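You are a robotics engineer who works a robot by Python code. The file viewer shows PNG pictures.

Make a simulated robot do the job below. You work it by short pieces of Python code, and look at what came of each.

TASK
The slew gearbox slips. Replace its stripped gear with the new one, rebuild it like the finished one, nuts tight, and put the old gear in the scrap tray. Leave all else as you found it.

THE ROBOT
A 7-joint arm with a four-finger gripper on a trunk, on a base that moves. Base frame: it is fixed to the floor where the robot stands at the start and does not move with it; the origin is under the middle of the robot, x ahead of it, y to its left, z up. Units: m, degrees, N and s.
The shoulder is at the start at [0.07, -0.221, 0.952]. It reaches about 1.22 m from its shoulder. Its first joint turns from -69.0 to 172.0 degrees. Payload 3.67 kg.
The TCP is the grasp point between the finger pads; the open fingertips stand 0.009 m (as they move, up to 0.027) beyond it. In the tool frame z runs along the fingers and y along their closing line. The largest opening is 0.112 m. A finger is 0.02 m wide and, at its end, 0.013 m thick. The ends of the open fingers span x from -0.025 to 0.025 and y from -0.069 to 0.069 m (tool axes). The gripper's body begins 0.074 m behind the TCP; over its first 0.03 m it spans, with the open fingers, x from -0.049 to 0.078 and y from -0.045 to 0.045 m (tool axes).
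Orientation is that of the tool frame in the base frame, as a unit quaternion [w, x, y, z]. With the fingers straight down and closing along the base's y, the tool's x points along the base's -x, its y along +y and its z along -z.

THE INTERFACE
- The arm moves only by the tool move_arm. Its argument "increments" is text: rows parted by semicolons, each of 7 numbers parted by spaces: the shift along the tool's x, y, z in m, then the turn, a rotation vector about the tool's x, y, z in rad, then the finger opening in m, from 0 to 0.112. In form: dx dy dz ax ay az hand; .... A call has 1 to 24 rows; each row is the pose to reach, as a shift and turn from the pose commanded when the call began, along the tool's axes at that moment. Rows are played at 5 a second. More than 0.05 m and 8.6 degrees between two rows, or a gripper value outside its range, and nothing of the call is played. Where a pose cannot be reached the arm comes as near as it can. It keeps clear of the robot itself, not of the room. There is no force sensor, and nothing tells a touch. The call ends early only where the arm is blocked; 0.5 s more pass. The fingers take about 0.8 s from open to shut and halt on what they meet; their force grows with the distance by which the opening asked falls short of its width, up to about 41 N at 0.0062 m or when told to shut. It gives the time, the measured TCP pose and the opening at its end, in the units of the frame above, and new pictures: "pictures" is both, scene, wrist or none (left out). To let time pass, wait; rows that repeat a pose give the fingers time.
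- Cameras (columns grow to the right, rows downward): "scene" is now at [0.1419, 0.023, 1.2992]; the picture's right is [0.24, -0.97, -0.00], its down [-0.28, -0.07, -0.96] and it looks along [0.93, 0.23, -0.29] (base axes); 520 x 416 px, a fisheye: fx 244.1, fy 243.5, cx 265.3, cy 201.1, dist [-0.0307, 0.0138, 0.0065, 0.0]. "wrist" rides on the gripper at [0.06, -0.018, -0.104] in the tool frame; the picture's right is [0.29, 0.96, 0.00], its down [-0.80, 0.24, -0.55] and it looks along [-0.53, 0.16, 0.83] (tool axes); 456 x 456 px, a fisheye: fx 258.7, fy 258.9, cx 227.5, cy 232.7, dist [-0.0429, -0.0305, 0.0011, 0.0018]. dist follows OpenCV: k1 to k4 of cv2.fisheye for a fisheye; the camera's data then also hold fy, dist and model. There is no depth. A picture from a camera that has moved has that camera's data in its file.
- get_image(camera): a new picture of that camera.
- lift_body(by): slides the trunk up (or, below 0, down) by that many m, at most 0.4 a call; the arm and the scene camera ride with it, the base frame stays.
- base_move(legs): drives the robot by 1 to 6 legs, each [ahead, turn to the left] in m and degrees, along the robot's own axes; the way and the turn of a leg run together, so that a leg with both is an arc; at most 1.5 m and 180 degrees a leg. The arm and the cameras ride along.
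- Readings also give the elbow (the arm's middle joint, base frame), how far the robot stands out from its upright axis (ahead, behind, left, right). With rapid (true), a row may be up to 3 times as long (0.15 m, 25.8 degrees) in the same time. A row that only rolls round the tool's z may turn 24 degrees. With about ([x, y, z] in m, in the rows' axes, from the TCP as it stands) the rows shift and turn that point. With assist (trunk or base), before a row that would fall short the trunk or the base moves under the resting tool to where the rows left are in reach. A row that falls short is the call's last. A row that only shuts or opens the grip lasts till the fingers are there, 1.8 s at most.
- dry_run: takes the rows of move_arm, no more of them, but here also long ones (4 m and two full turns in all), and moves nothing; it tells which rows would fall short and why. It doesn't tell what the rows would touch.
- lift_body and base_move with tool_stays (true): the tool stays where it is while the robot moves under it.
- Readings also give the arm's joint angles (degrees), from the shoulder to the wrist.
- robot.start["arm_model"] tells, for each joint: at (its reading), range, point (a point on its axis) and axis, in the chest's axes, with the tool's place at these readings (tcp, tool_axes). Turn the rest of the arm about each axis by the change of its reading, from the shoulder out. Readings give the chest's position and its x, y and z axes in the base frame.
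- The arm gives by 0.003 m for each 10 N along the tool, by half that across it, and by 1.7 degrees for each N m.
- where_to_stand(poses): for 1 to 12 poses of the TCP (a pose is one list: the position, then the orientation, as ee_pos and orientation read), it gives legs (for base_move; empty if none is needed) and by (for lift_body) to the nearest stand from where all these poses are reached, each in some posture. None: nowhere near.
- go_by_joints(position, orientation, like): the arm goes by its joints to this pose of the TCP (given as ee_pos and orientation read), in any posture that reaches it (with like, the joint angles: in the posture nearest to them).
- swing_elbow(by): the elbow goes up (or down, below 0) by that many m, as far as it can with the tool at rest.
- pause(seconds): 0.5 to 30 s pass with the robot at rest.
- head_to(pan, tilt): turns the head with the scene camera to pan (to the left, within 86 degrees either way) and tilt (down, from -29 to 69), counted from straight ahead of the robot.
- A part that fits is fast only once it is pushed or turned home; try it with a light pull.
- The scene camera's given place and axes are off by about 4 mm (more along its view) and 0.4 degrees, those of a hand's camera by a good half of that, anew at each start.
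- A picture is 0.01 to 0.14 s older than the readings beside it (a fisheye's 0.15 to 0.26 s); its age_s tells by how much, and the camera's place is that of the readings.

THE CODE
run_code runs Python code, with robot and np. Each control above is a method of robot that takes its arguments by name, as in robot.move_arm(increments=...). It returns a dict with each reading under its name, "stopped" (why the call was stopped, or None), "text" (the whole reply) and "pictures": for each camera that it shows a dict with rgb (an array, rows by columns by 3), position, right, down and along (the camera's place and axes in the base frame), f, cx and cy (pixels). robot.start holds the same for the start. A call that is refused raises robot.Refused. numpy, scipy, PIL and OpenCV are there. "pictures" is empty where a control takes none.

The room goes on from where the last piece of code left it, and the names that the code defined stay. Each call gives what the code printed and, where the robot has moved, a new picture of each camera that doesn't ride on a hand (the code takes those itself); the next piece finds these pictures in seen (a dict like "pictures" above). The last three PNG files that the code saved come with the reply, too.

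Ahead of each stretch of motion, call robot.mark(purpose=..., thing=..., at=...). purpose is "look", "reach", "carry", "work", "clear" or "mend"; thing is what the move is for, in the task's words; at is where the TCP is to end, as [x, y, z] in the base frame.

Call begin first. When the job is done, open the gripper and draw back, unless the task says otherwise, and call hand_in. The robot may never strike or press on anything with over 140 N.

Request:
begin()

```text
The code runs in /workdir/runs/start0.
clock: 0.0
ee_pos: [0.4972, 0.2945, 1.0845]
orientation: [0.0, 0.0, 1.0, 0.001]
width: 0.112
joint angles: [125.5, 0.0, 94.4, 90.2, 125.6, 93.4, -87.2]
elbow: [0.4882, -0.1833, 1.2563]
trunk travel left (down, up): [-0.4, 0.44]
robot x, y, heading: [0.0018, 0.0013, 0.0]
stands out: [0.589, 0.28, 0.372, 0.3]
chest position: [-0.0, -0.0003, 0.9513]
chest axes: [[1.0, 0.0, -0.0002], [0.0, 1.0, 0.0001], [0.0002, -0.0001, 1.0]]
head pan, tilt: [14.2, 17.0]
at 0 s; pictures: scene
```

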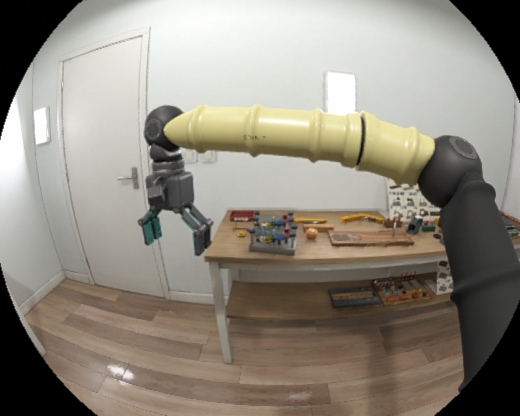

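```python
import numpy as np, cv2
from PIL import Image
print({k:(v if k not in('pictures','text') else None) for k,v in robot.start.items()})
p=robot.start['pictures']['scene']
print({k:v for k,v in p.items() if k!='rgb'})
im=Image.fromarray(p['rgb'])
im.crop((190,160,520,330)).resize((1650,850),Image.LANCZOS).save('a.png')
r=robot.get_image(camera='wrist')
print(r['text'])
print(r['pictures'].keys())
Image.fromarray(r['pictures']['wrist']['rgb']).resize((912,912),Image.LANCZOS).save('w.png')
```

```text
{'stopped': None, 'text': None, 'clock': 0.0, 'ee_pos': [0.4972, 0.2945, 1.0845], 'orientation': [0.0, 0.0, 1.0, 0.001], 'width': 0.112, 'joint angles': [125.5, 0.0, 94.4, 90.2, 125.6, 93.4, -87.2], 'elbow': [0.4882, -0.1833, 1.2563], 'trunk travel left (down, up)': [-0.4, 0.44], 'robot x, y, heading': [0.0018, 0.0013, 0.0], 'stands out': [0.589, 0.28, 0.372, 0.3], 'chest position': [-0.0, -0.0003, 0.9513], 'chest axes': [[1.0, 0.0, -0.0002], [0.0, 1.0, 0.0001], [0.0002, -0.0001, 1.0]], 'head pan, tilt': [14.2, 17.0], 'pictures': None, 'arm_model': {'at': [125.48, -0.05, 94.4, 90.22, 125.57, 93.42, -87.24], 'range': [[-66.0, 170.0], [-23.0, 147.0], [-147.0, 147.0], [2.0, 144.0], [-164.0, 164.0], [-115.0, 115.0], [-172.0, 172.0]], 'point': [[0.0698, -0.1361, 0.0001], [0.0698, -0.2214, 0.0001], [0.1969, -0.2213, 0.0907], [0.4916, -0.1845, 0.3043], [0.5139, -0.0312, 0.3347], [0.4981, 0.2943, 0.3542], [0.4982, 0.2943, 0.2992]], 'axis': [[0.0, -1.0, 0.0001], [0.5805, -0.0001, -0.8142], [0.8142, 0.0009, 0.5805], [-0.5788, -0.0767, 0.8119], [-0.0483, 0.997, 0.0597], [-0.9988, -0.0484, -0.0002], [0.0002, 0.0, -1.0]], 'slides': [False, False, False, False, False, False, False], 'tcp': [0.4982, 0.2943, 0.1327], 'tool_axes': [[-1.0, -0.0002, -0.0002], [-0.0002, 1.0, 0.0], [0.0002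, 0.0, -1.0]]}}
{'position': array([0.1419, 0.023 , 1.2992]), 'right': array([ 2.446e-01, -9.696e-01, -1.000e-04]), 'down': array([-0.2831, -0.0713, -0.9564]), 'along': array([ 0.9274,  0.234 , -0.2919]), 'f': 244.1, 'cx': 265.3, 'cy': 201.1, 'fy': 243.5, 'dist': array([-0.0307,  0.0138,  0.0065,  0.    ]), 'model': 'fisheye', 'age_s': 0.244}
taken
dict_keys(['wrist'])
at 0 s; pictures: a.png, w.png
```

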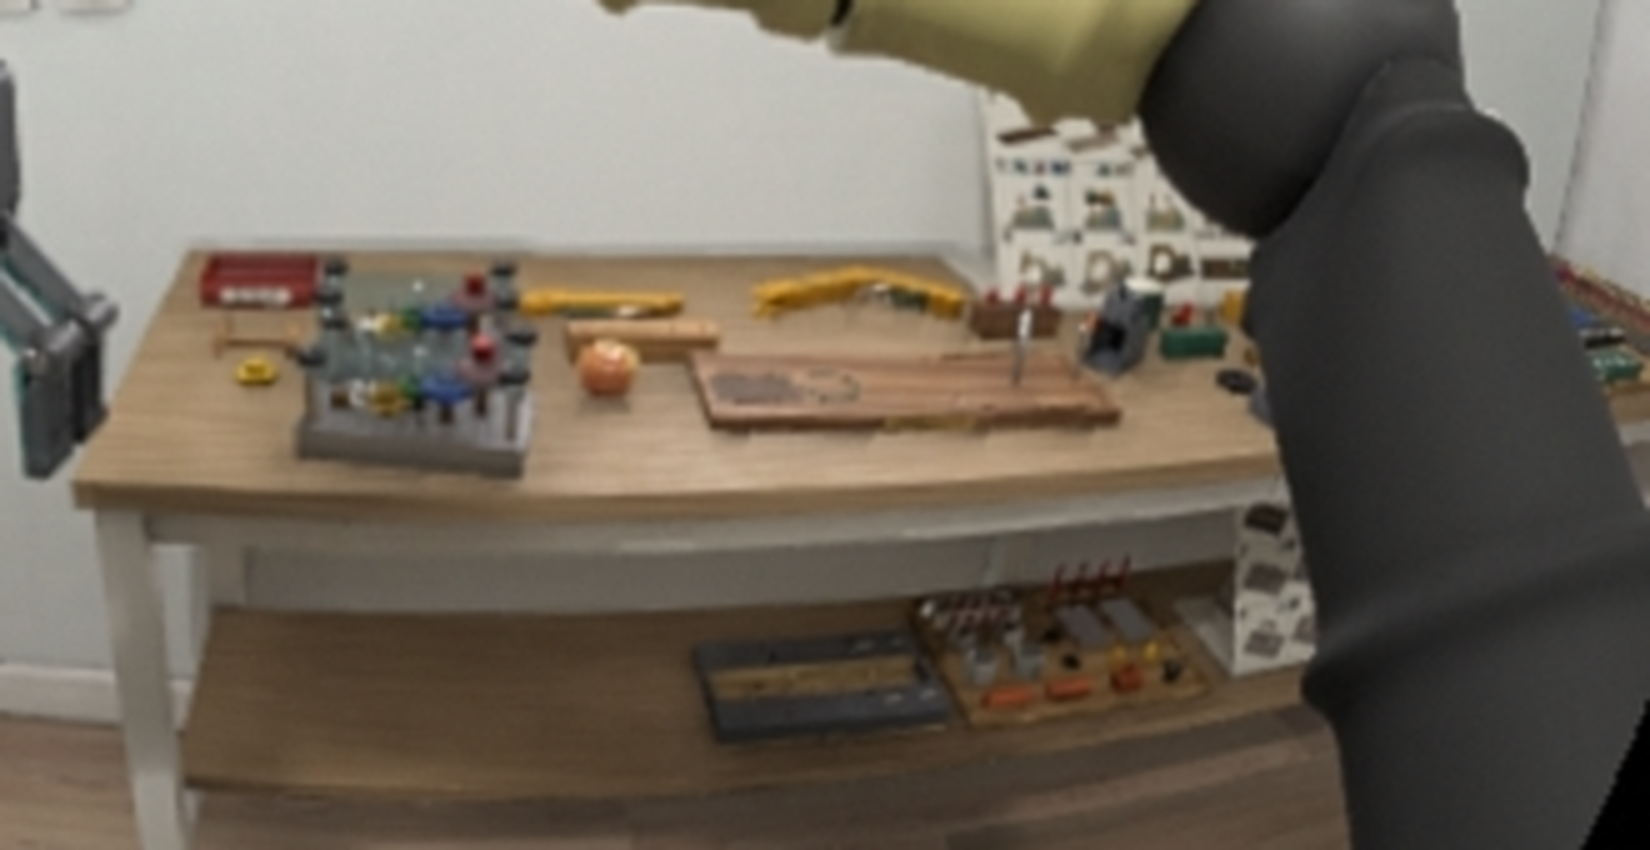

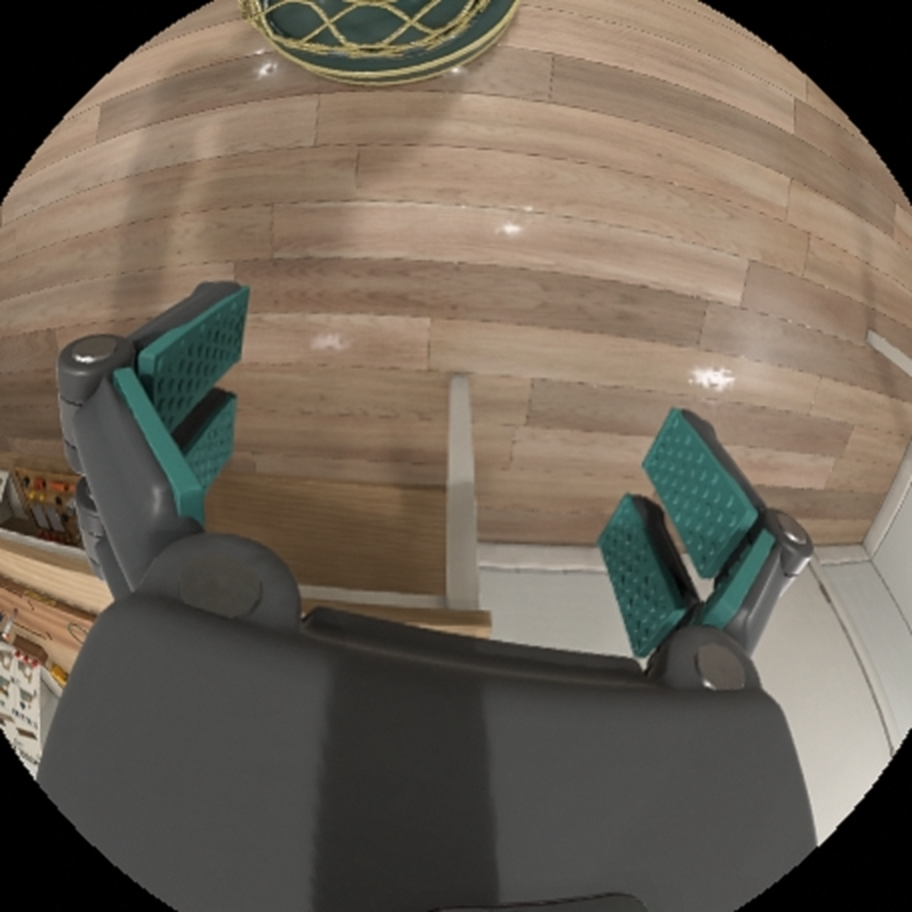

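```python
from scipy.spatial.transform import Rotation as Rot
def KD(p):
    return np.array([[p['f'],0,p['cx']],[0,p['fy'],p['cy']],[0,0,1.]]), np.array(p['dist'],float).reshape(4,1)
def Rcam(p):
    R=np.array([p['right'],p['down'],p['along']],float).T
    u,s,vt=np.linalg.svd(R); return u@vt
def ray(p,u,v):
    x=(u-p['cx'])/p['f']; y=(v-p['cy'])/p['fy']
    td=np.hypot(x,y); k=p['dist']; t=td
    for i in range(30):
        f=t*(1+k[0]*t**2+k[1]*t**4+k[2]*t**6+k[3]*t**8)-td
        df=1+3*k[0]*t**2+5*k[1]*t**4+7*k[2]*t**6+9*k[3]*t**8
        t-=f/df
    d=np.array([x/td*np.sin(t),y/td*np.sin(t),np.cos(t)]) if td>1e-9 else np.array([0,0,1.])
    return Rcam(p)@d
def proj(p,P):
    P=np.asarray(P,float); sh=P.shape[:-1]
    c=(P.reshape(-1,3)-np.array(p['position']))@Rcam(p)
    r=np.hypot(c[:,0],c[:,1])+1e-12; t=np.arctan2(r,c[:,2]); k=p['dist']
    td=t*(1+k[0]*t**2+k[1]*t**4+k[2]*t**6+k[3]*t**8)
    return np.stack([p['cx']+p['f']*td*c[:,0]/r,p['cy']+p['fy']*td*c[:,1]/r],-1).reshape(sh+(2,))
def onz(p,u,v,z):
    d=ray(p,u,v); o=np.array(p['position']); return o+d*(z-o[2])/d[2]
def tri(obs):
    A=np.zeros((3,3));b=np.zeros(3)
    for p,u,v in obs:
        d=ray(p,u,v);M=np.eye(3)-np.outer(d,d);A+=M;b+=M@np.array(p['position'])
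    X=np.linalg.solve(A,b)
    return X,[np.round(proj(p,X)-[u,v],1) for p,u,v in obs]
np.set_printoptions(precision=4,suppress=True,linewidth=160)
p0=robot.start['pictures']['scene']
print('leg foot',onz(p0,228,362,0))
for z in (0.7,0.75,0.8,0.85,0.9):
    print(z,onz(p0,205.5,256,z),onz(p0,228,210,z),onz(p0,443,250,z),onz(p0,250,251,z),onz(p0,294,255,z),onz(p0,241,234,z))
```

```text
leg foot [ 0.9514  0.4616 -0.    ]
0.7 [1.0678 0.5621 0.7   ] [1.7521 0.7205 0.7   ] [ 1.351  -0.7377  0.7   ] [1.1821 0.3657 0.7   ] [1.1936 0.1422 0.7   ] [1.3675 0.4794 0.7   ]
0.75 [0.9906 0.5171 0.75  ] [1.6177 0.6623 0.75  ] [ 1.2501 -0.6742  0.75  ] [1.0953 0.3371 0.75  ] [1.1058 0.1322 0.75  ] [1.2652 0.4413 0.75  ]
0.8 [0.9133 0.4721 0.8   ] [1.4834 0.6041 0.8   ] [ 1.1492 -0.6107  0.8   ] [1.0085 0.3085 0.8   ] [1.018  0.1223 0.8   ] [1.163  0.4032 0.8   ]
0.85 [0.836  0.4271 0.85  ] [1.349  0.5459 0.85  ] [ 1.0483 -0.5472  0.85  ] [0.9217 0.2799 0.85  ] [0.9303 0.1123 0.85  ] [1.0607 0.3651 0.85  ]
0.9 [0.7588 0.3821 0.9   ] [1.2147 0.4877 0.9   ] [ 0.9474 -0.4838  0.9   ] [0.8349 0.2513 0.9   ] [0.8425 0.1024 0.9   ] [0.9584 0.327  0.9   ]
at 0 s; pictures: none, as the robot has not moved
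```

```python
robot.mark(purpose='reach',thing='slew gearbox',at=[1.0,0.53,1.08])
r=robot.base_move(legs=[[0.285,50],[0.285,-50]])
print(r['text'])
robot.mark(purpose='look',thing='slew gearbox',at=r['ee_pos'])
r=robot.head_to(pan=3,tilt=42)
print(r['text'])
p1=r['pictures']['scene']
print({k:v for k,v in p1.items() if k!='rgb'})
def crop(p,box,s,name):
    Image.fromarray(p['rgb']).crop(box).resize(((box[2]-box[0])*s,(box[3]-box[1])*s),Image.BICUBIC).save(name)
crop(p1,(130,80,400,280),5,'a.png')
w1=robot.get_image(camera='wrist')['pictures']['wrist']
crop(w1,(0,0,456,456),2,'w.png')
```

```text
clock: 5.0
ee_pos: [0.9966, 0.5396, 1.0845]
orientation: [0.0, -0.004, 1.0, 0.0]
width: 0.112
joint angles: [125.4, -0.1, 94.4, 90.2, 125.6, 93.4, -87.2]
elbow: [0.9921, 0.0604, 1.257]
trunk travel left (down, up): [-0.4, 0.44]
robot x, y, heading: [0.4992, 0.2362, 0.3]
stands out: [0.589, 0.28, 0.373, 0.3]
chest position: [0.5018, 0.2401, 0.952]
chest axes: [[1.0, 0.0066, -0.0002], [-0.0066, 1.0, -0.0001], [0.0002, 0.0001, 1.0]]
head pan, tilt: [14.2, 17.0]
clock: 6.3
ee_pos: [0.9966, 0.5393, 1.0845]
orientation: [0.0, -0.004, 1.0, 0.0]
width: 0.112
joint angles: [125.5, -0.1, 94.4, 90.2, 125.6, 93.4, -87.2]
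elbow: [0.9921, 0.0604, 1.257]
trunk travel left (down, up): [-0.4, 0.44]
robot x, y, heading: [0.4991, 0.2362, 0.3]
stands out: [0.589, 0.28, 0.373, 0.3]
chest position: [0.5017, 0.2399, 0.952]
chest axes: [[1.0, 0.0066, -0.0002], [-0.0066, 1.0, 0.0001], [0.0002, -0.0001, 1.0]]
head pan, tilt: [2.9, 41.9]
{'position': array([0.6347, 0.2454, 1.2596]), 'right': array([ 0.0578, -0.9983, -0.0001]), 'down': array([-0.6667, -0.0385, -0.7443]), 'along': array([ 0.7431,  0.0431, -0.6678]), 'f': 244.1, 'cx': 265.3, 'cy': 201.1, 'fy': 243.5, 'dist': array([-0.0307,  0.0138,  0.0065,  0.    ]), 'model': 'fisheye', 'age_s': 0.238}
at 6 s; pictures: scene, a.png, w.png
```

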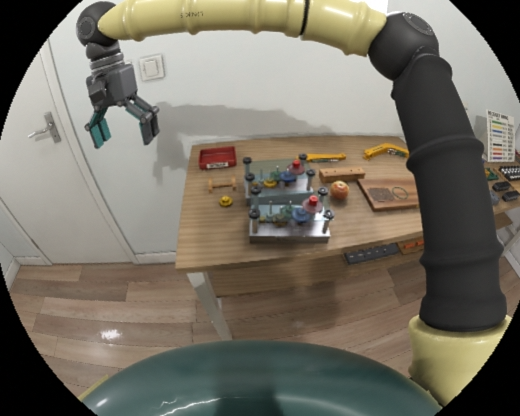

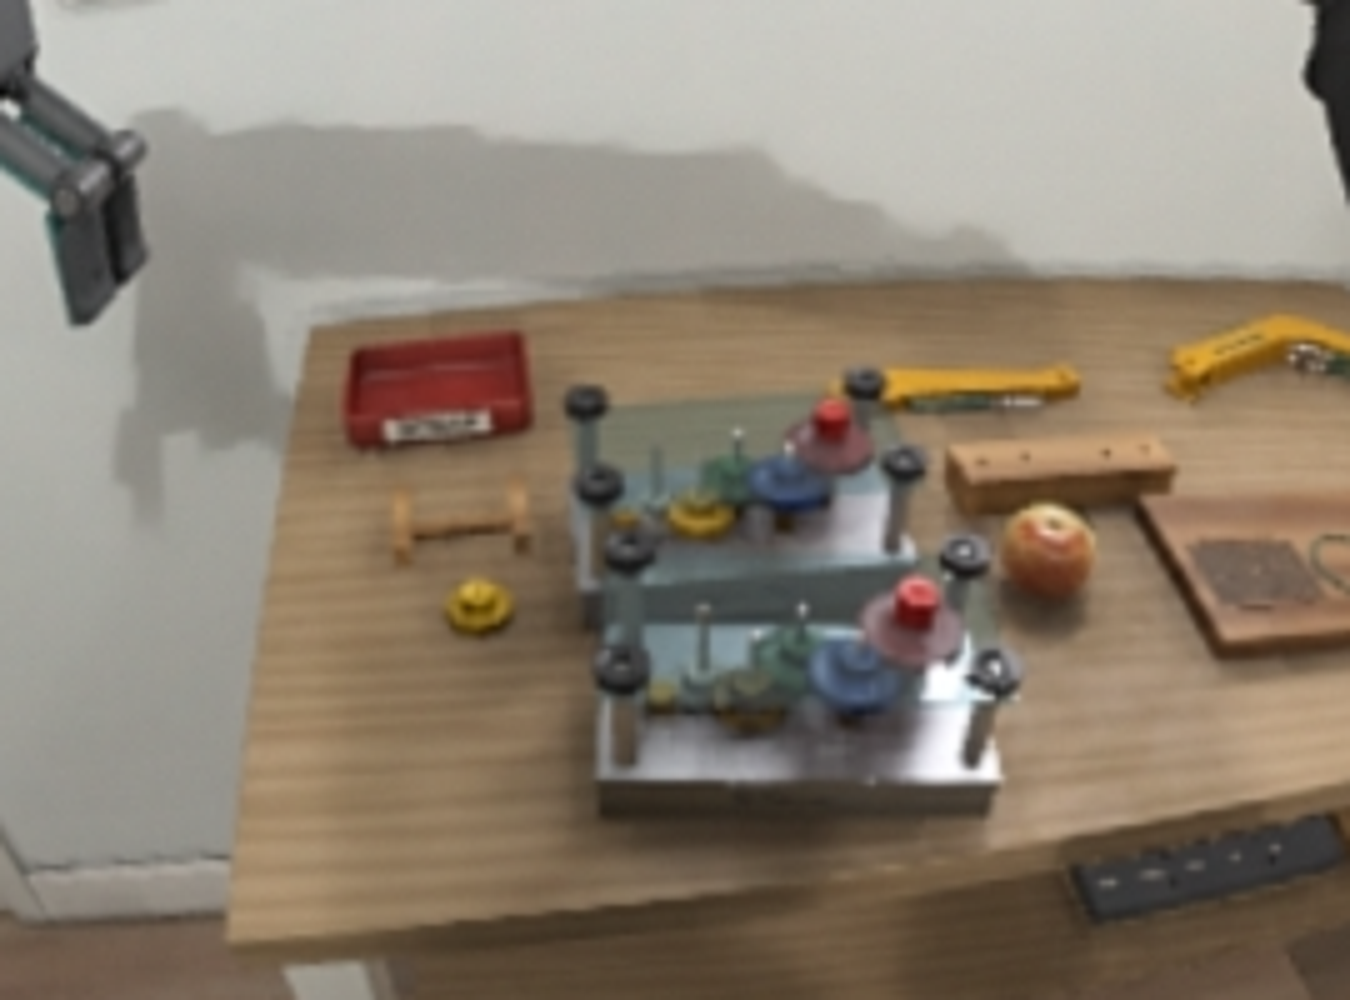

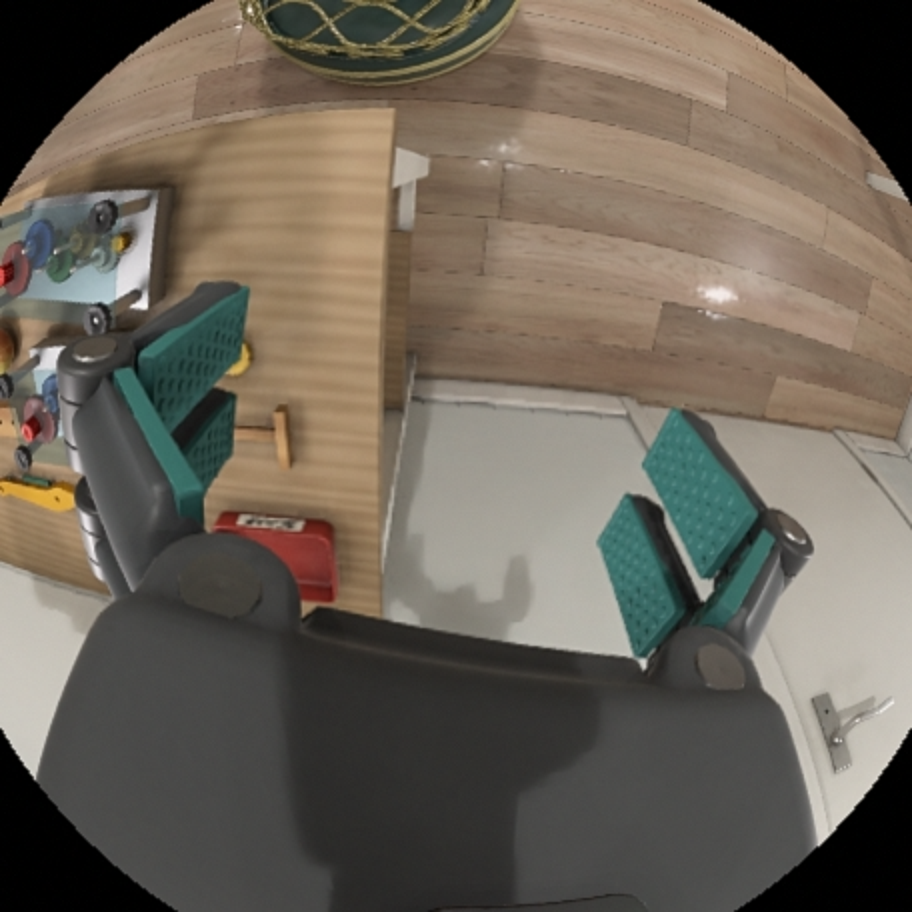

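```python
print({k:v for k,v in w1.items() if k!='rgb'})
def S(u,v,box=(130,80),s=5): return (box[0]+(u+.5)/s-.5, box[1]+(v+.5)/s-.5)
def W(u,v): return S(u,v,(0,0),2)
print('nut NL',tri([(p1,*S(622,665)),(w1,*W(104,213))]))
print('nut FL',tri([(p1,*S(630,547)),(w1,*W(97,318))]))
print('table corner',tri([(p1,*S(228,942)),(w1,*W(394,109))]))
print('table corner',tri([(p1,*S(228,942)),(w1,*W(394,109)),(p0,205.5,256)]))
print('red knob',tri([(p1,*S(917,592)),(w1,*W(3,273))]))
print('red knob2',tri([(p1,*S(831,410)),(w1,*W(28,430))]))
print('base corner',tri([(p1,*S(598,778)),(w1,*W(158,188))]))
crop(w1,(0,70,180,310),5,'w.png')
crop(p1,(235,145,345,250),10,'a.png')
```

```text
{'position': array([0.9351, 0.5171, 1.1892]), 'right': array([-0.2965,  0.9551,  0.0015]), 'down': array([0.7952, 0.2458, 0.5544]), 'along': array([ 0.5291,  0.1655, -0.8323]), 'f': 258.7, 'cx': 227.5, 'cy': 232.7, 'fy': 258.9, 'dist': array([-0.0429, -0.0305,  0.0011,  0.0018]), 'model': 'fisheye', 'age_s': 0.204}
nut NL (array([0.9972, 0.291 , 0.8986]), [array([-0.4,  0.5]), array([-0.7,  0.6])])
nut FL (array([1.0754, 0.2943, 0.8992]), [array([-0.2,  0.4]), array([-0.5,  0.5])])
table corner (array([0.9004, 0.4631, 0.8082]), [array([ 0.6, -0.4]), array([ 1. , -0.5])])
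table corner (array([0.9002, 0.4635, 0.8086]), [array([ 0.4, -0.4]), array([ 1.3, -0.6]), array([0.2, 0. ])])
red knob (array([1.0493, 0.1622, 0.8996]), [array([-0.4,  0.8]), array([-0.8,  0.9])])
red knob2 (array([1.1953, 0.1955, 0.9026]), [array([-0.2,  0.5]), array([-0.5,  0.6])])
base corner (array([0.9854, 0.3018, 0.8397]), [array([ 0.1, -0.1]), array([ 0.1, -0.1])])
at 6 s; pictures: w.png, a.png
```

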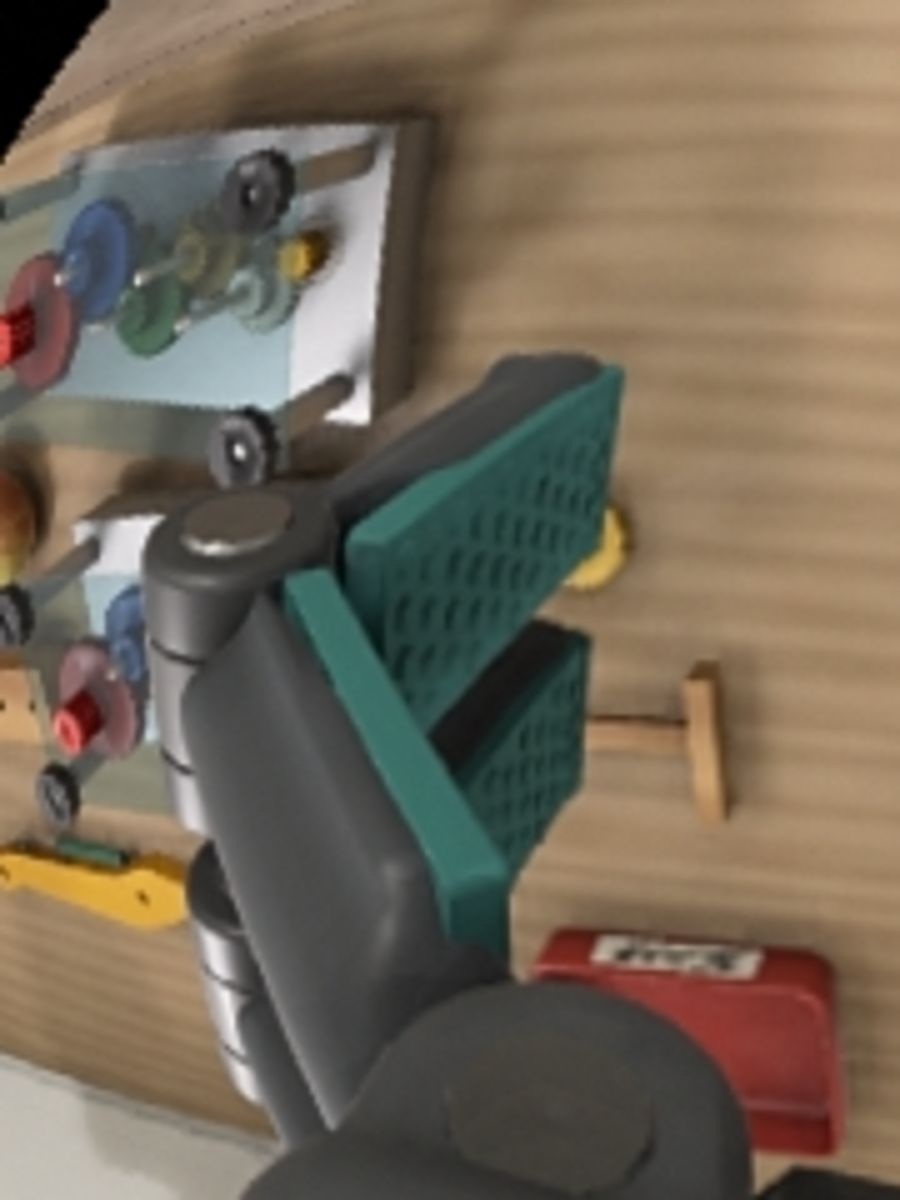

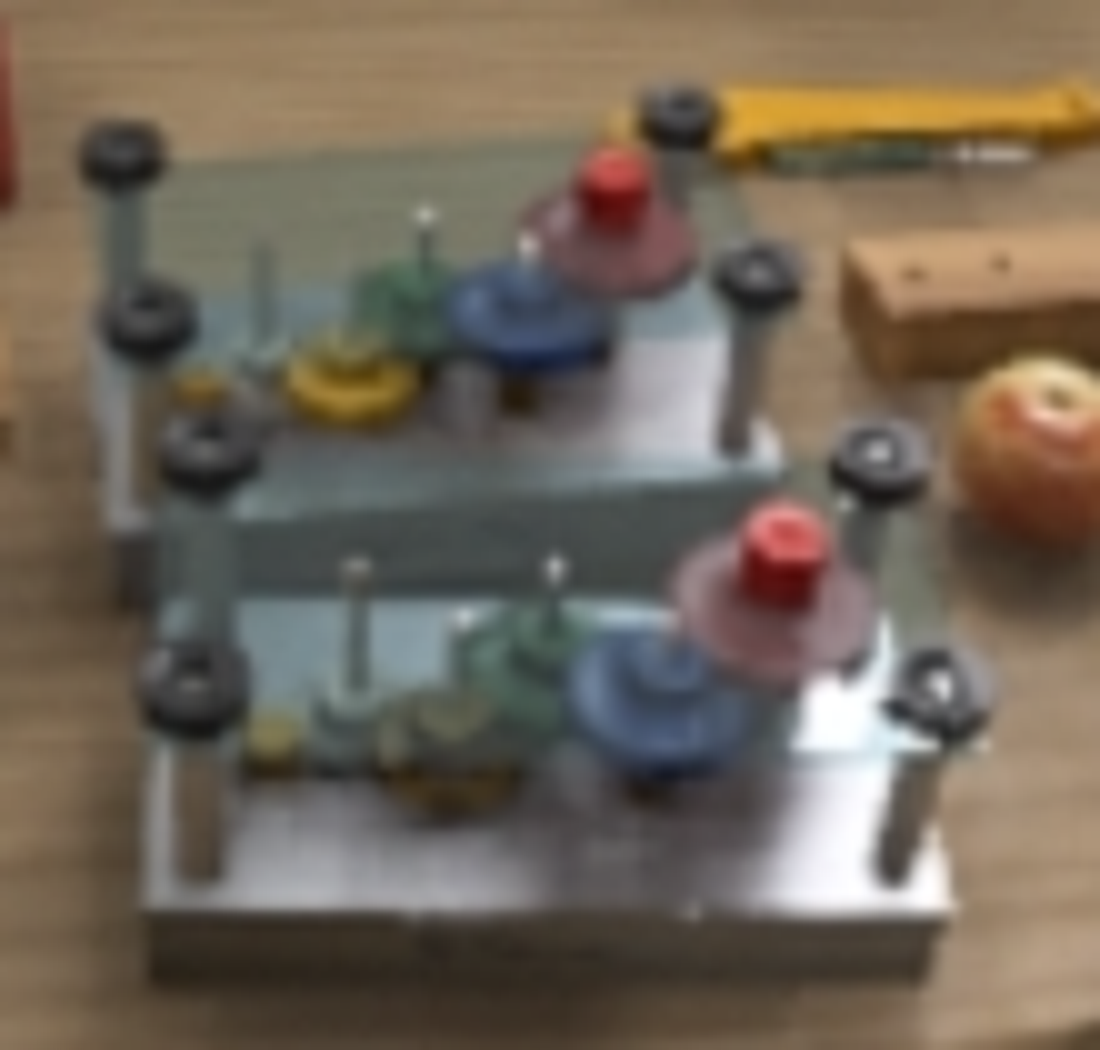

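```python
import pickle
R0=np.diag([-1.,1,-1])
def Ryaw(psi): return Rot.from_euler('z',psi,degrees=True).as_matrix()@R0
def q2R(q): return Rot.from_quat([q[1],q[2],q[3],q[0]]).as_matrix()
def R2q(R):
    q=Rot.from_matrix(R).as_quat(); return [q[3],q[0],q[1],q[2]]
class St: pass
st=St(); st.p=np.array(r['ee_pos']); st.R=q2R(r['orientation']); st.w=0.112; st.last=r
PICS={}
def rows_for(poses,p=None,R=None):
    p=st.p if p is None else p; R=st.R if R is None else R
    out=[]
    for P,Q,w in poses:
        d=R.T@(np.asarray(P)-p); a=Rot.from_matrix(R.T@Q).as_rotvec()
        out.append(' '.join('%.5f'%x for x in list(d)+list(a)+[w]))
    return '; '.join(out)
def brief(r):
    R=q2R(r['orientation']); 
    yaw=np.degrees(np.arctan2(-R[1,0],-R[0,0])); tilt=np.degrees(np.arccos(np.clip(-R[2,2],-1,1)))
    print('t',r['clock'],'pos',r['ee_pos'],'err mm',np.round((np.array(r['ee_pos'])-st.p)*1000,1),'yaw %.1f tilt %.1f'%(yaw,tilt),'roterr',np.round(np.degrees(Rot.from_matrix(R@st.R.T).as_rotvec()),2),'w',r['width'],'q',r['joint angles'],'stop',r['stopped'])
def play(poses,pictures=None,quiet=False,**kw):
    assert len(poses)<=24,len(poses)
    a=dict(increments=rows_for(poses),**kw)
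    if pictures: a['pictures']=pictures
    r=robot.move_arm(**a)
    st.p=np.array(poses[-1][0],float); st.R=np.array(poses[-1][1]); st.w=poses[-1][2]; st.last=r
    if not quiet: brief(r)
    if r['stopped']: print('STOPPED',r['text'])
    return r
def ease(n):
    t=np.arange(1,n+1)/n
    return 0.5*(t+ (3*t**2-2*t**3))
def seg(A,B,n=None,step=0.04,astep=6.5,e=True):
    (p,R,w),(P,Q,Wd)=A,B
    p=np.asarray(p,float);P=np.asarray(P,float)
    rv=Rot.from_matrix(Q@R.T).as_rotvec()
    if n is None: n=max(1,int(np.ceil(max(np.linalg.norm(P-p)/step,np.degrees(np.linalg.norm(rv))/astep)*(1.05 if e else 1))))
    ts=ease(n) if e else np.arange(1,n+1)/n
    return [(p+(P-p)*t,Rot.from_rotvec(rv*t).as_matrix()@R,w+(Wd-w)*t) for t in ts]
def cur(): return (st.p.copy(),st.R.copy(),st.w)
def shot(name,cam='wrist'):
    p=robot.get_image(camera=cam)['pictures'][cam]
    p=dict(p); p['ee']=np.array(st.last['ee_pos']); p['eR']=q2R(st.last['orientation']); p['cmd']=cur(); p['w']=st.last['width']
    PICS[name]=p; return p
PICS['p0']=p0;PICS['p1']=p1;PICS['w1']=w1
robot.mark(purpose='reach',thing='slew gearbox',at=[1.07,0.39,1.0])
r=play(seg(cur(),([1.07,0.39,1.0],Ryaw(0),0.112)))
w2=shot('w2'); crop(w2,(0,0,456,330),3,'w.png')
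```

```text
t 7.8 pos [1.0705, 0.3904, 1.0015] err mm [0.5 0.4 1.5] yaw -0.0 tilt 0.3 roterr [ 0.23 -0.11 -0.  ] w 0.112 q [119.0, 16.3, 89.3, 103.4, 118.8, 90.6, -92.4] stop None
at 8 s; pictures: scene, w.png
```

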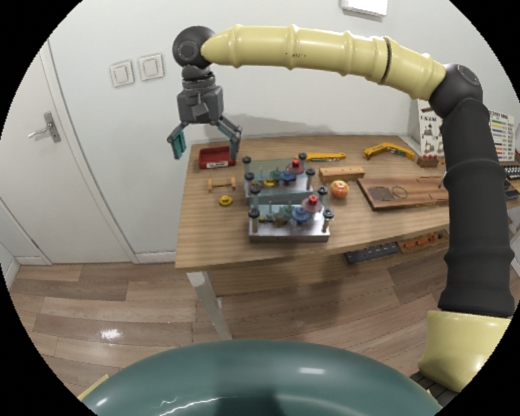

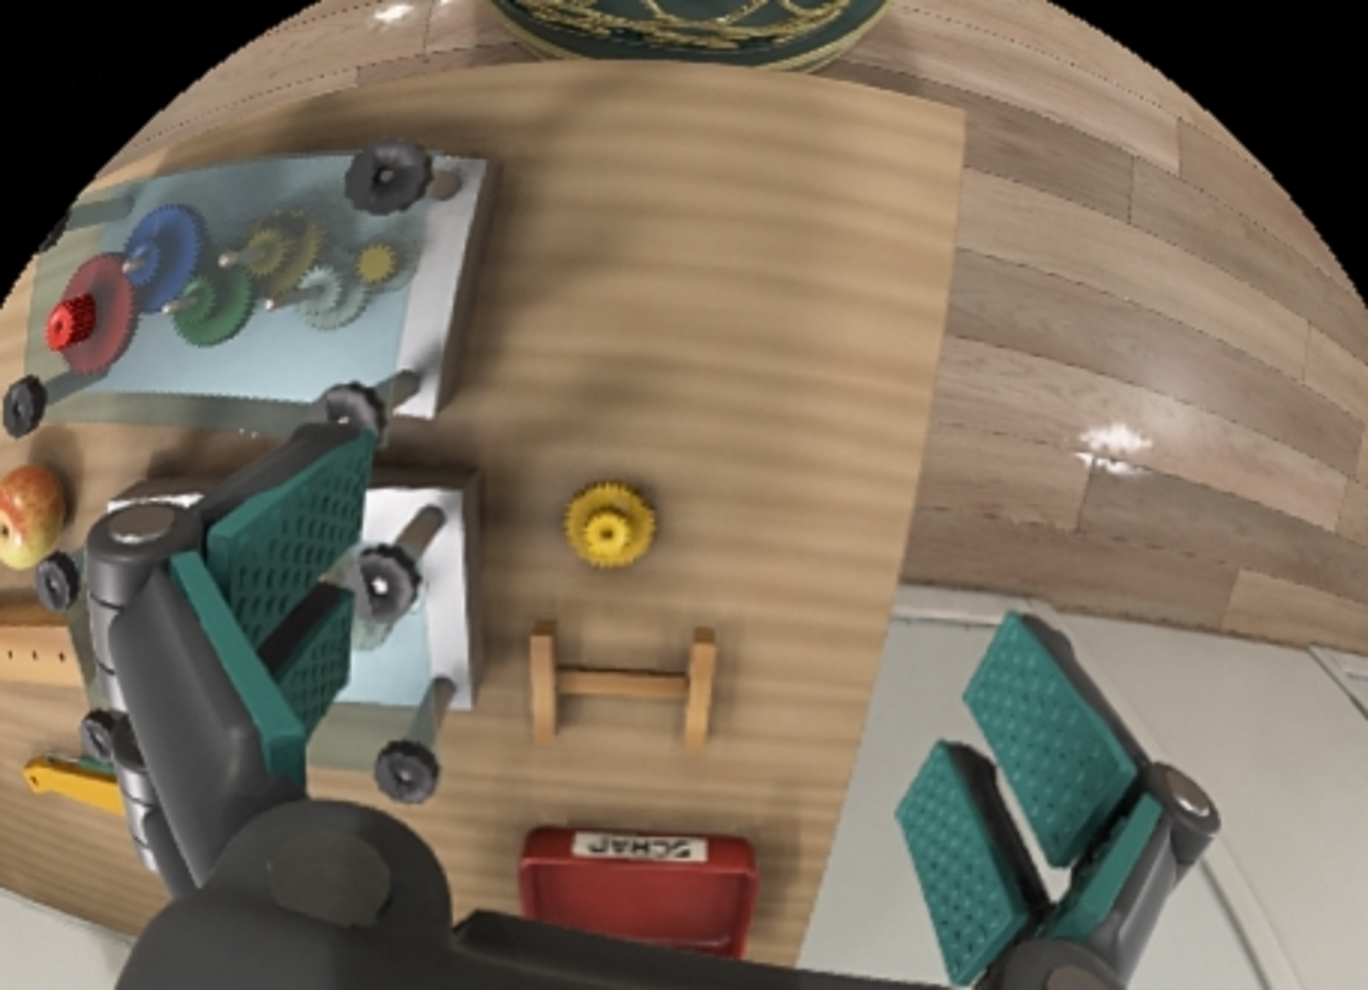

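```python
crop(w2,(0,30,170,160),8,'a.png')
robot.mark(purpose='reach',thing='slew gearbox',at=[1.07,0.235,0.965])
r=play(seg(cur(),([1.07,0.235,0.965],Ryaw(0),0.112)))
w3=shot('w3'); crop(w3,(0,0,456,330),3,'w.png')
crop(w3,(50,20,350,200),5,'b.png')
```

```text
t 9.2 pos [1.0698, 0.2348, 0.9641] err mm [-0.2 -0.2 -0.9] yaw -0.0 tilt 0.2 roterr [0.23 0.   0.  ] w 0.112 q [117.8, 33.8, 87.0, 116.4, 116.2, 90.8, -97.4] stop None
at 9 s; pictures: scene, a.png, w.png, b.png
```

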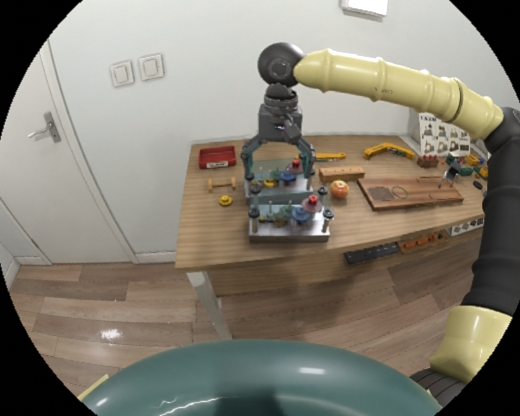

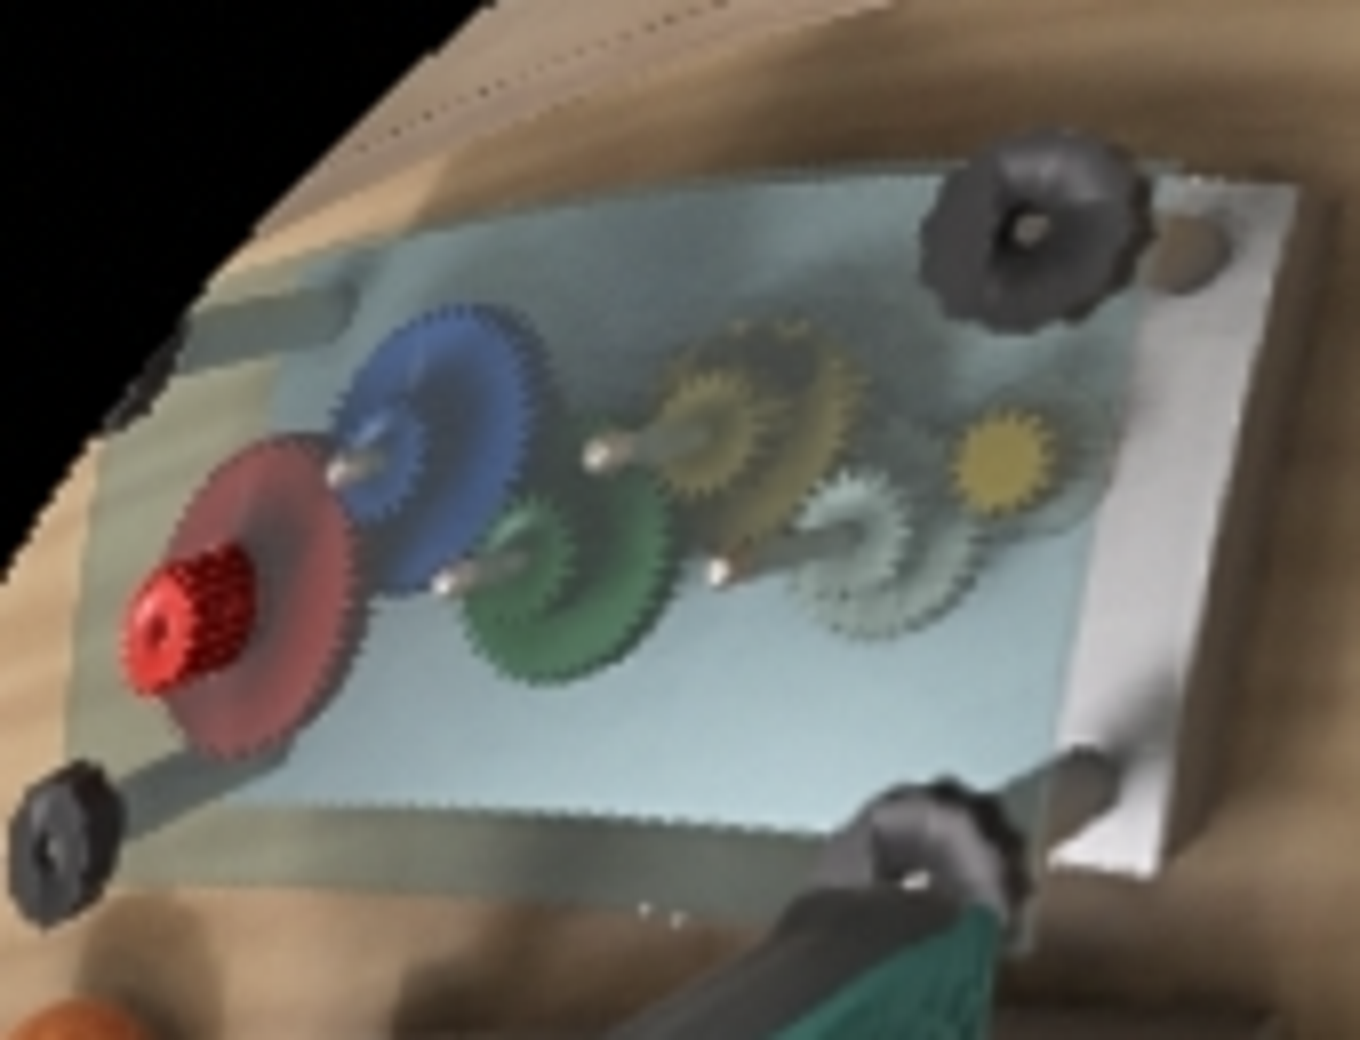

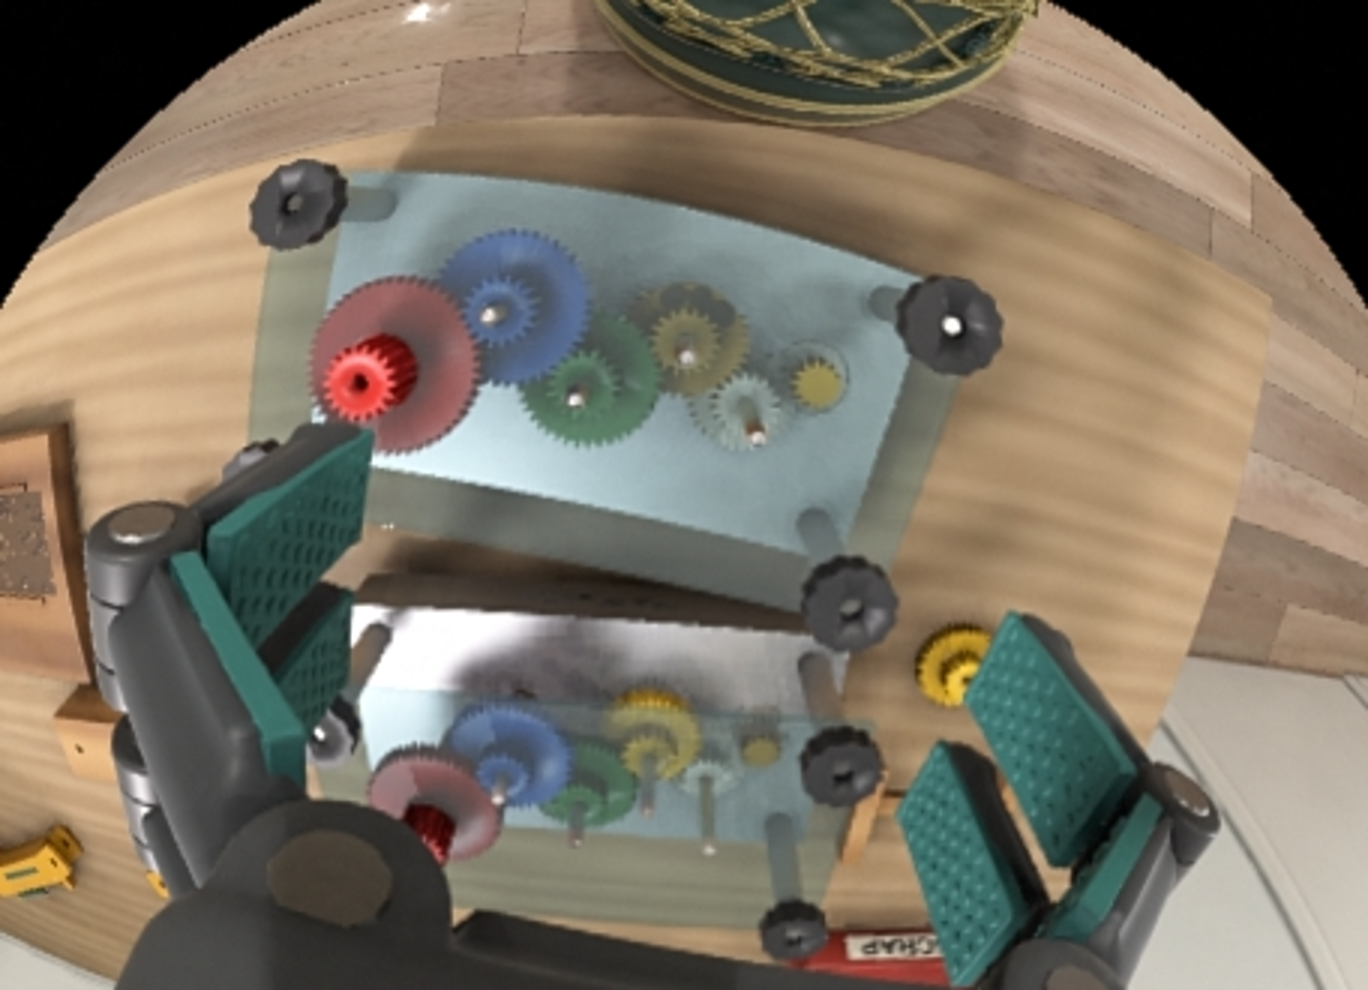

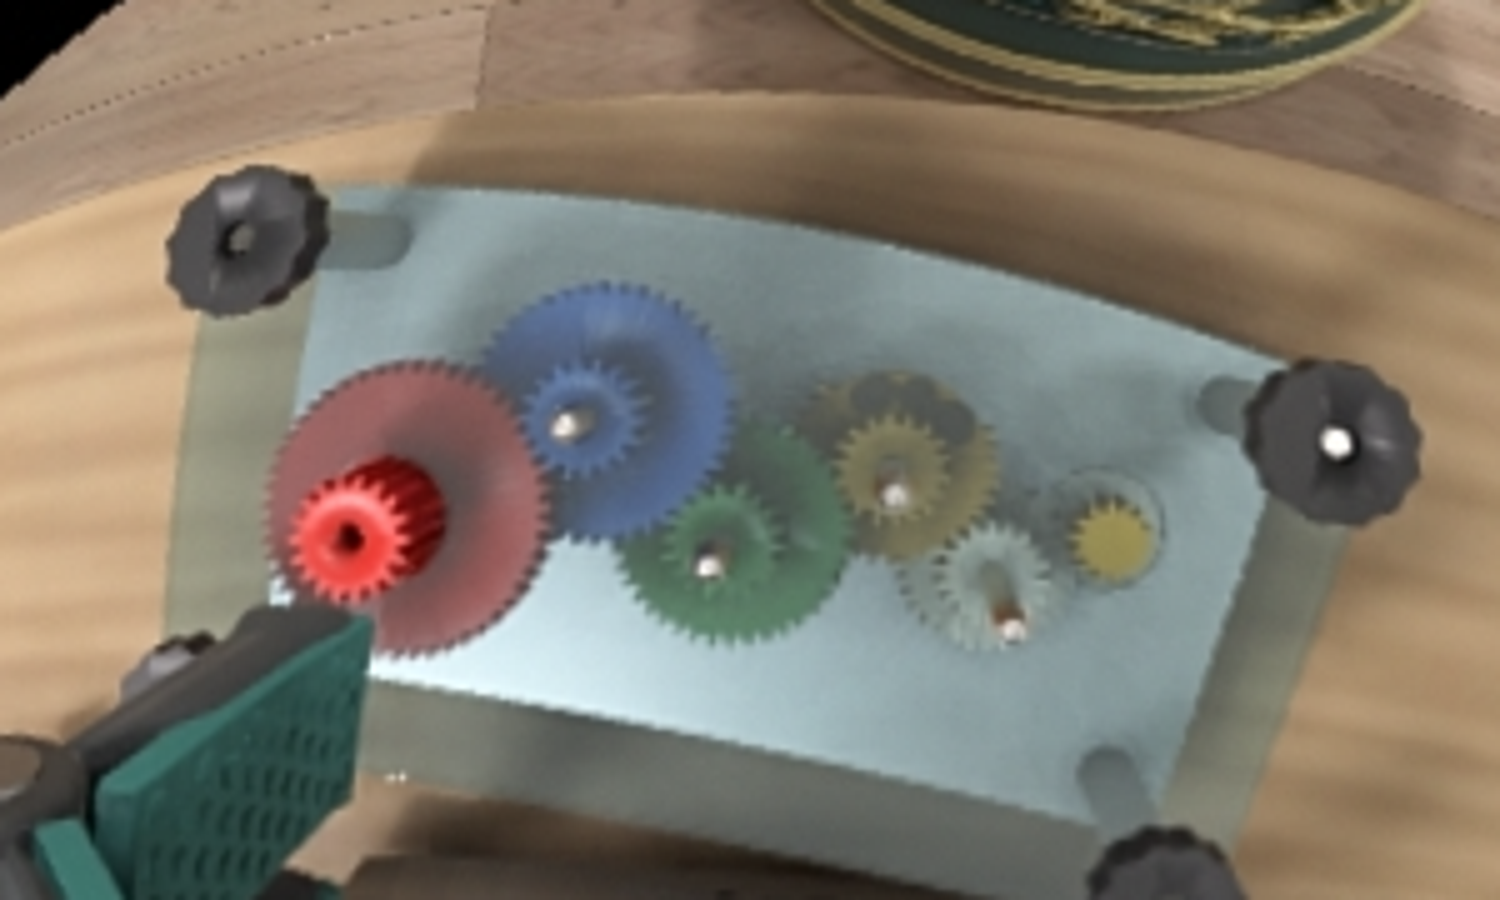

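```python
def A2(u,v): return S(u,v,(0,30),8)
def B3(u,v): return S(u,v,(50,20),5)
def F3(u,v): return S(u,v,(0,0),3)
for n,o in dict(
 studNL=[(w2,*A2(1030,228)),(w3,*B3(1336,442))],
 studFL=[(w2,*A2(917,882)),(w3,*F3(851,609))],
 pinW=[(w2,*A2(716,573)),(w3,*B3(1013,630))],
 pinY=[(w2,*A2(597,455)),(w3,*B3(894,494))],
 pinG=[(w2,*A2(444,585)),(w3,*B3(708,566))],
 pinB=[(w2,*A2(338,472)),(w3,*B3(564,427))],
 redtop=[(w2,*A2(157,632)),(w3,*B3(349,538))],
 motor=[(w2,*A2(1003,462)),(w3,*B3(1113,543))],
 ypin=[(w2,*A2(703,435)),(w3,*B3(892,473))],
 wpin=[(w2,*A2(850,532)),(w3,*B3(993,581))],
 gpin=[(w2,*A2(515,558)),(w3,*B3(722,542))],
 bpin=[(w2,*A2(373,455)),(w3,*B3(583,418))],
 ).items(): print(n,*tri(o))
from PIL import ImageDraw
def ortho(p,z,xr,yr,res=0.0002,grid=0.01,name=None,marks=()):
    # up = +x, left = +y
    xs=np.arange(xr[1],xr[0],-res); ys=np.arange(yr[1],yr[0],-res)
    X,Y=np.meshgrid(xs,ys,indexing='ij')
    uv=proj(p,np.stack([X,Y,np.full_like(X,z)],-1)).astype(np.float32)
    im=cv2.remap(p['rgb'],uv[...,0],uv[...,1],cv2.INTER_CUBIC)
    I=Image.fromarray(im); d=ImageDraw.Draw(I,'RGBA')
    if grid:
        for gx in np.arange(np.ceil(xr[0]/grid)*grid,xr[1],grid):
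            v=(xr[1]-gx)/res; d.line([(0,v),(len(ys),v)],fill=(255,255,0,50)); d.text((2,v-10),'%.3f'%gx,fill=(255,255,0,255))
        for gy in np.arange(np.ceil(yr[0]/grid)*grid,yr[1],grid):
            u=(yr[1]-gy)/res; d.line([(u,0),(u,len(xs))],fill=(255,255,0,50)); d.text((u+2,2),'%.3f'%gy,fill=(255,255,0,255))
    for m in marks:
        u=(yr[1]-m[1])/res; v=(xr[1]-m[0])/res; rr=m[2]/res
        d.ellipse([u-rr,v-rr,u+rr,v+rr],outline=(255,0,255,255)); d.point((u,v),fill=(255,0,255,255))
    if name: I.save(name)
    return I
ortho(w3,0.895,(0.97,1.11),(0.09,0.33),0.00016,name='a.png');
ortho(w2,0.809,(0.89,1.36),(0.22,0.50),0.0004,grid=0.02,name='b.png');
```

```text
studNL [1.0021 0.2805 0.8881] [array([ 0. , -0.1]), array([-0. ,  0.1])]
studFL [1.0815 0.2845 0.8884] [array([-0.3,  0.7]), array([ 0.3, -0.8])]
pinW [1.0477 0.2467 0.8818] [array([ 0.1, -0.3]), array([-0.1,  0.3])]
pinY [1.033  0.2238 0.8812] [array([ 0.1, -0.3]), array([-0.2,  0.4])]
pinG [1.051  0.2007 0.8811] [array([ 0.1, -0.4]), array([-0.2,  0.5])]
pinB [1.0346 0.1744 0.8809] [array([ 0.1, -0.2]), array([-0.1,  0.3])]
redtop [1.0549 0.1482 0.8928] [array([ 0.1, -0.3]), array([-0.2,  0.5])]
motor [1.0349 0.2658 0.8388] [array([ 0., -0.]), array([-0.,  0.])]
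ypin [1.033  0.2238 0.853 ] [array([-0.,  0.]), array([ 0., -0.])]
wpin [1.0473 0.2468 0.844 ] [array([-0.2,  0.5]), array([ 0.2, -0.6])]
gpin [1.0503 0.2006 0.8633] [array([ 0. , -0.1]), array([-0.1,  0.2])]
bpin [1.0333 0.1755 0.874 ] [array([-0.,  0.]), array([ 0., -0.])]
at 9 s; pictures: a.png, b.png
```

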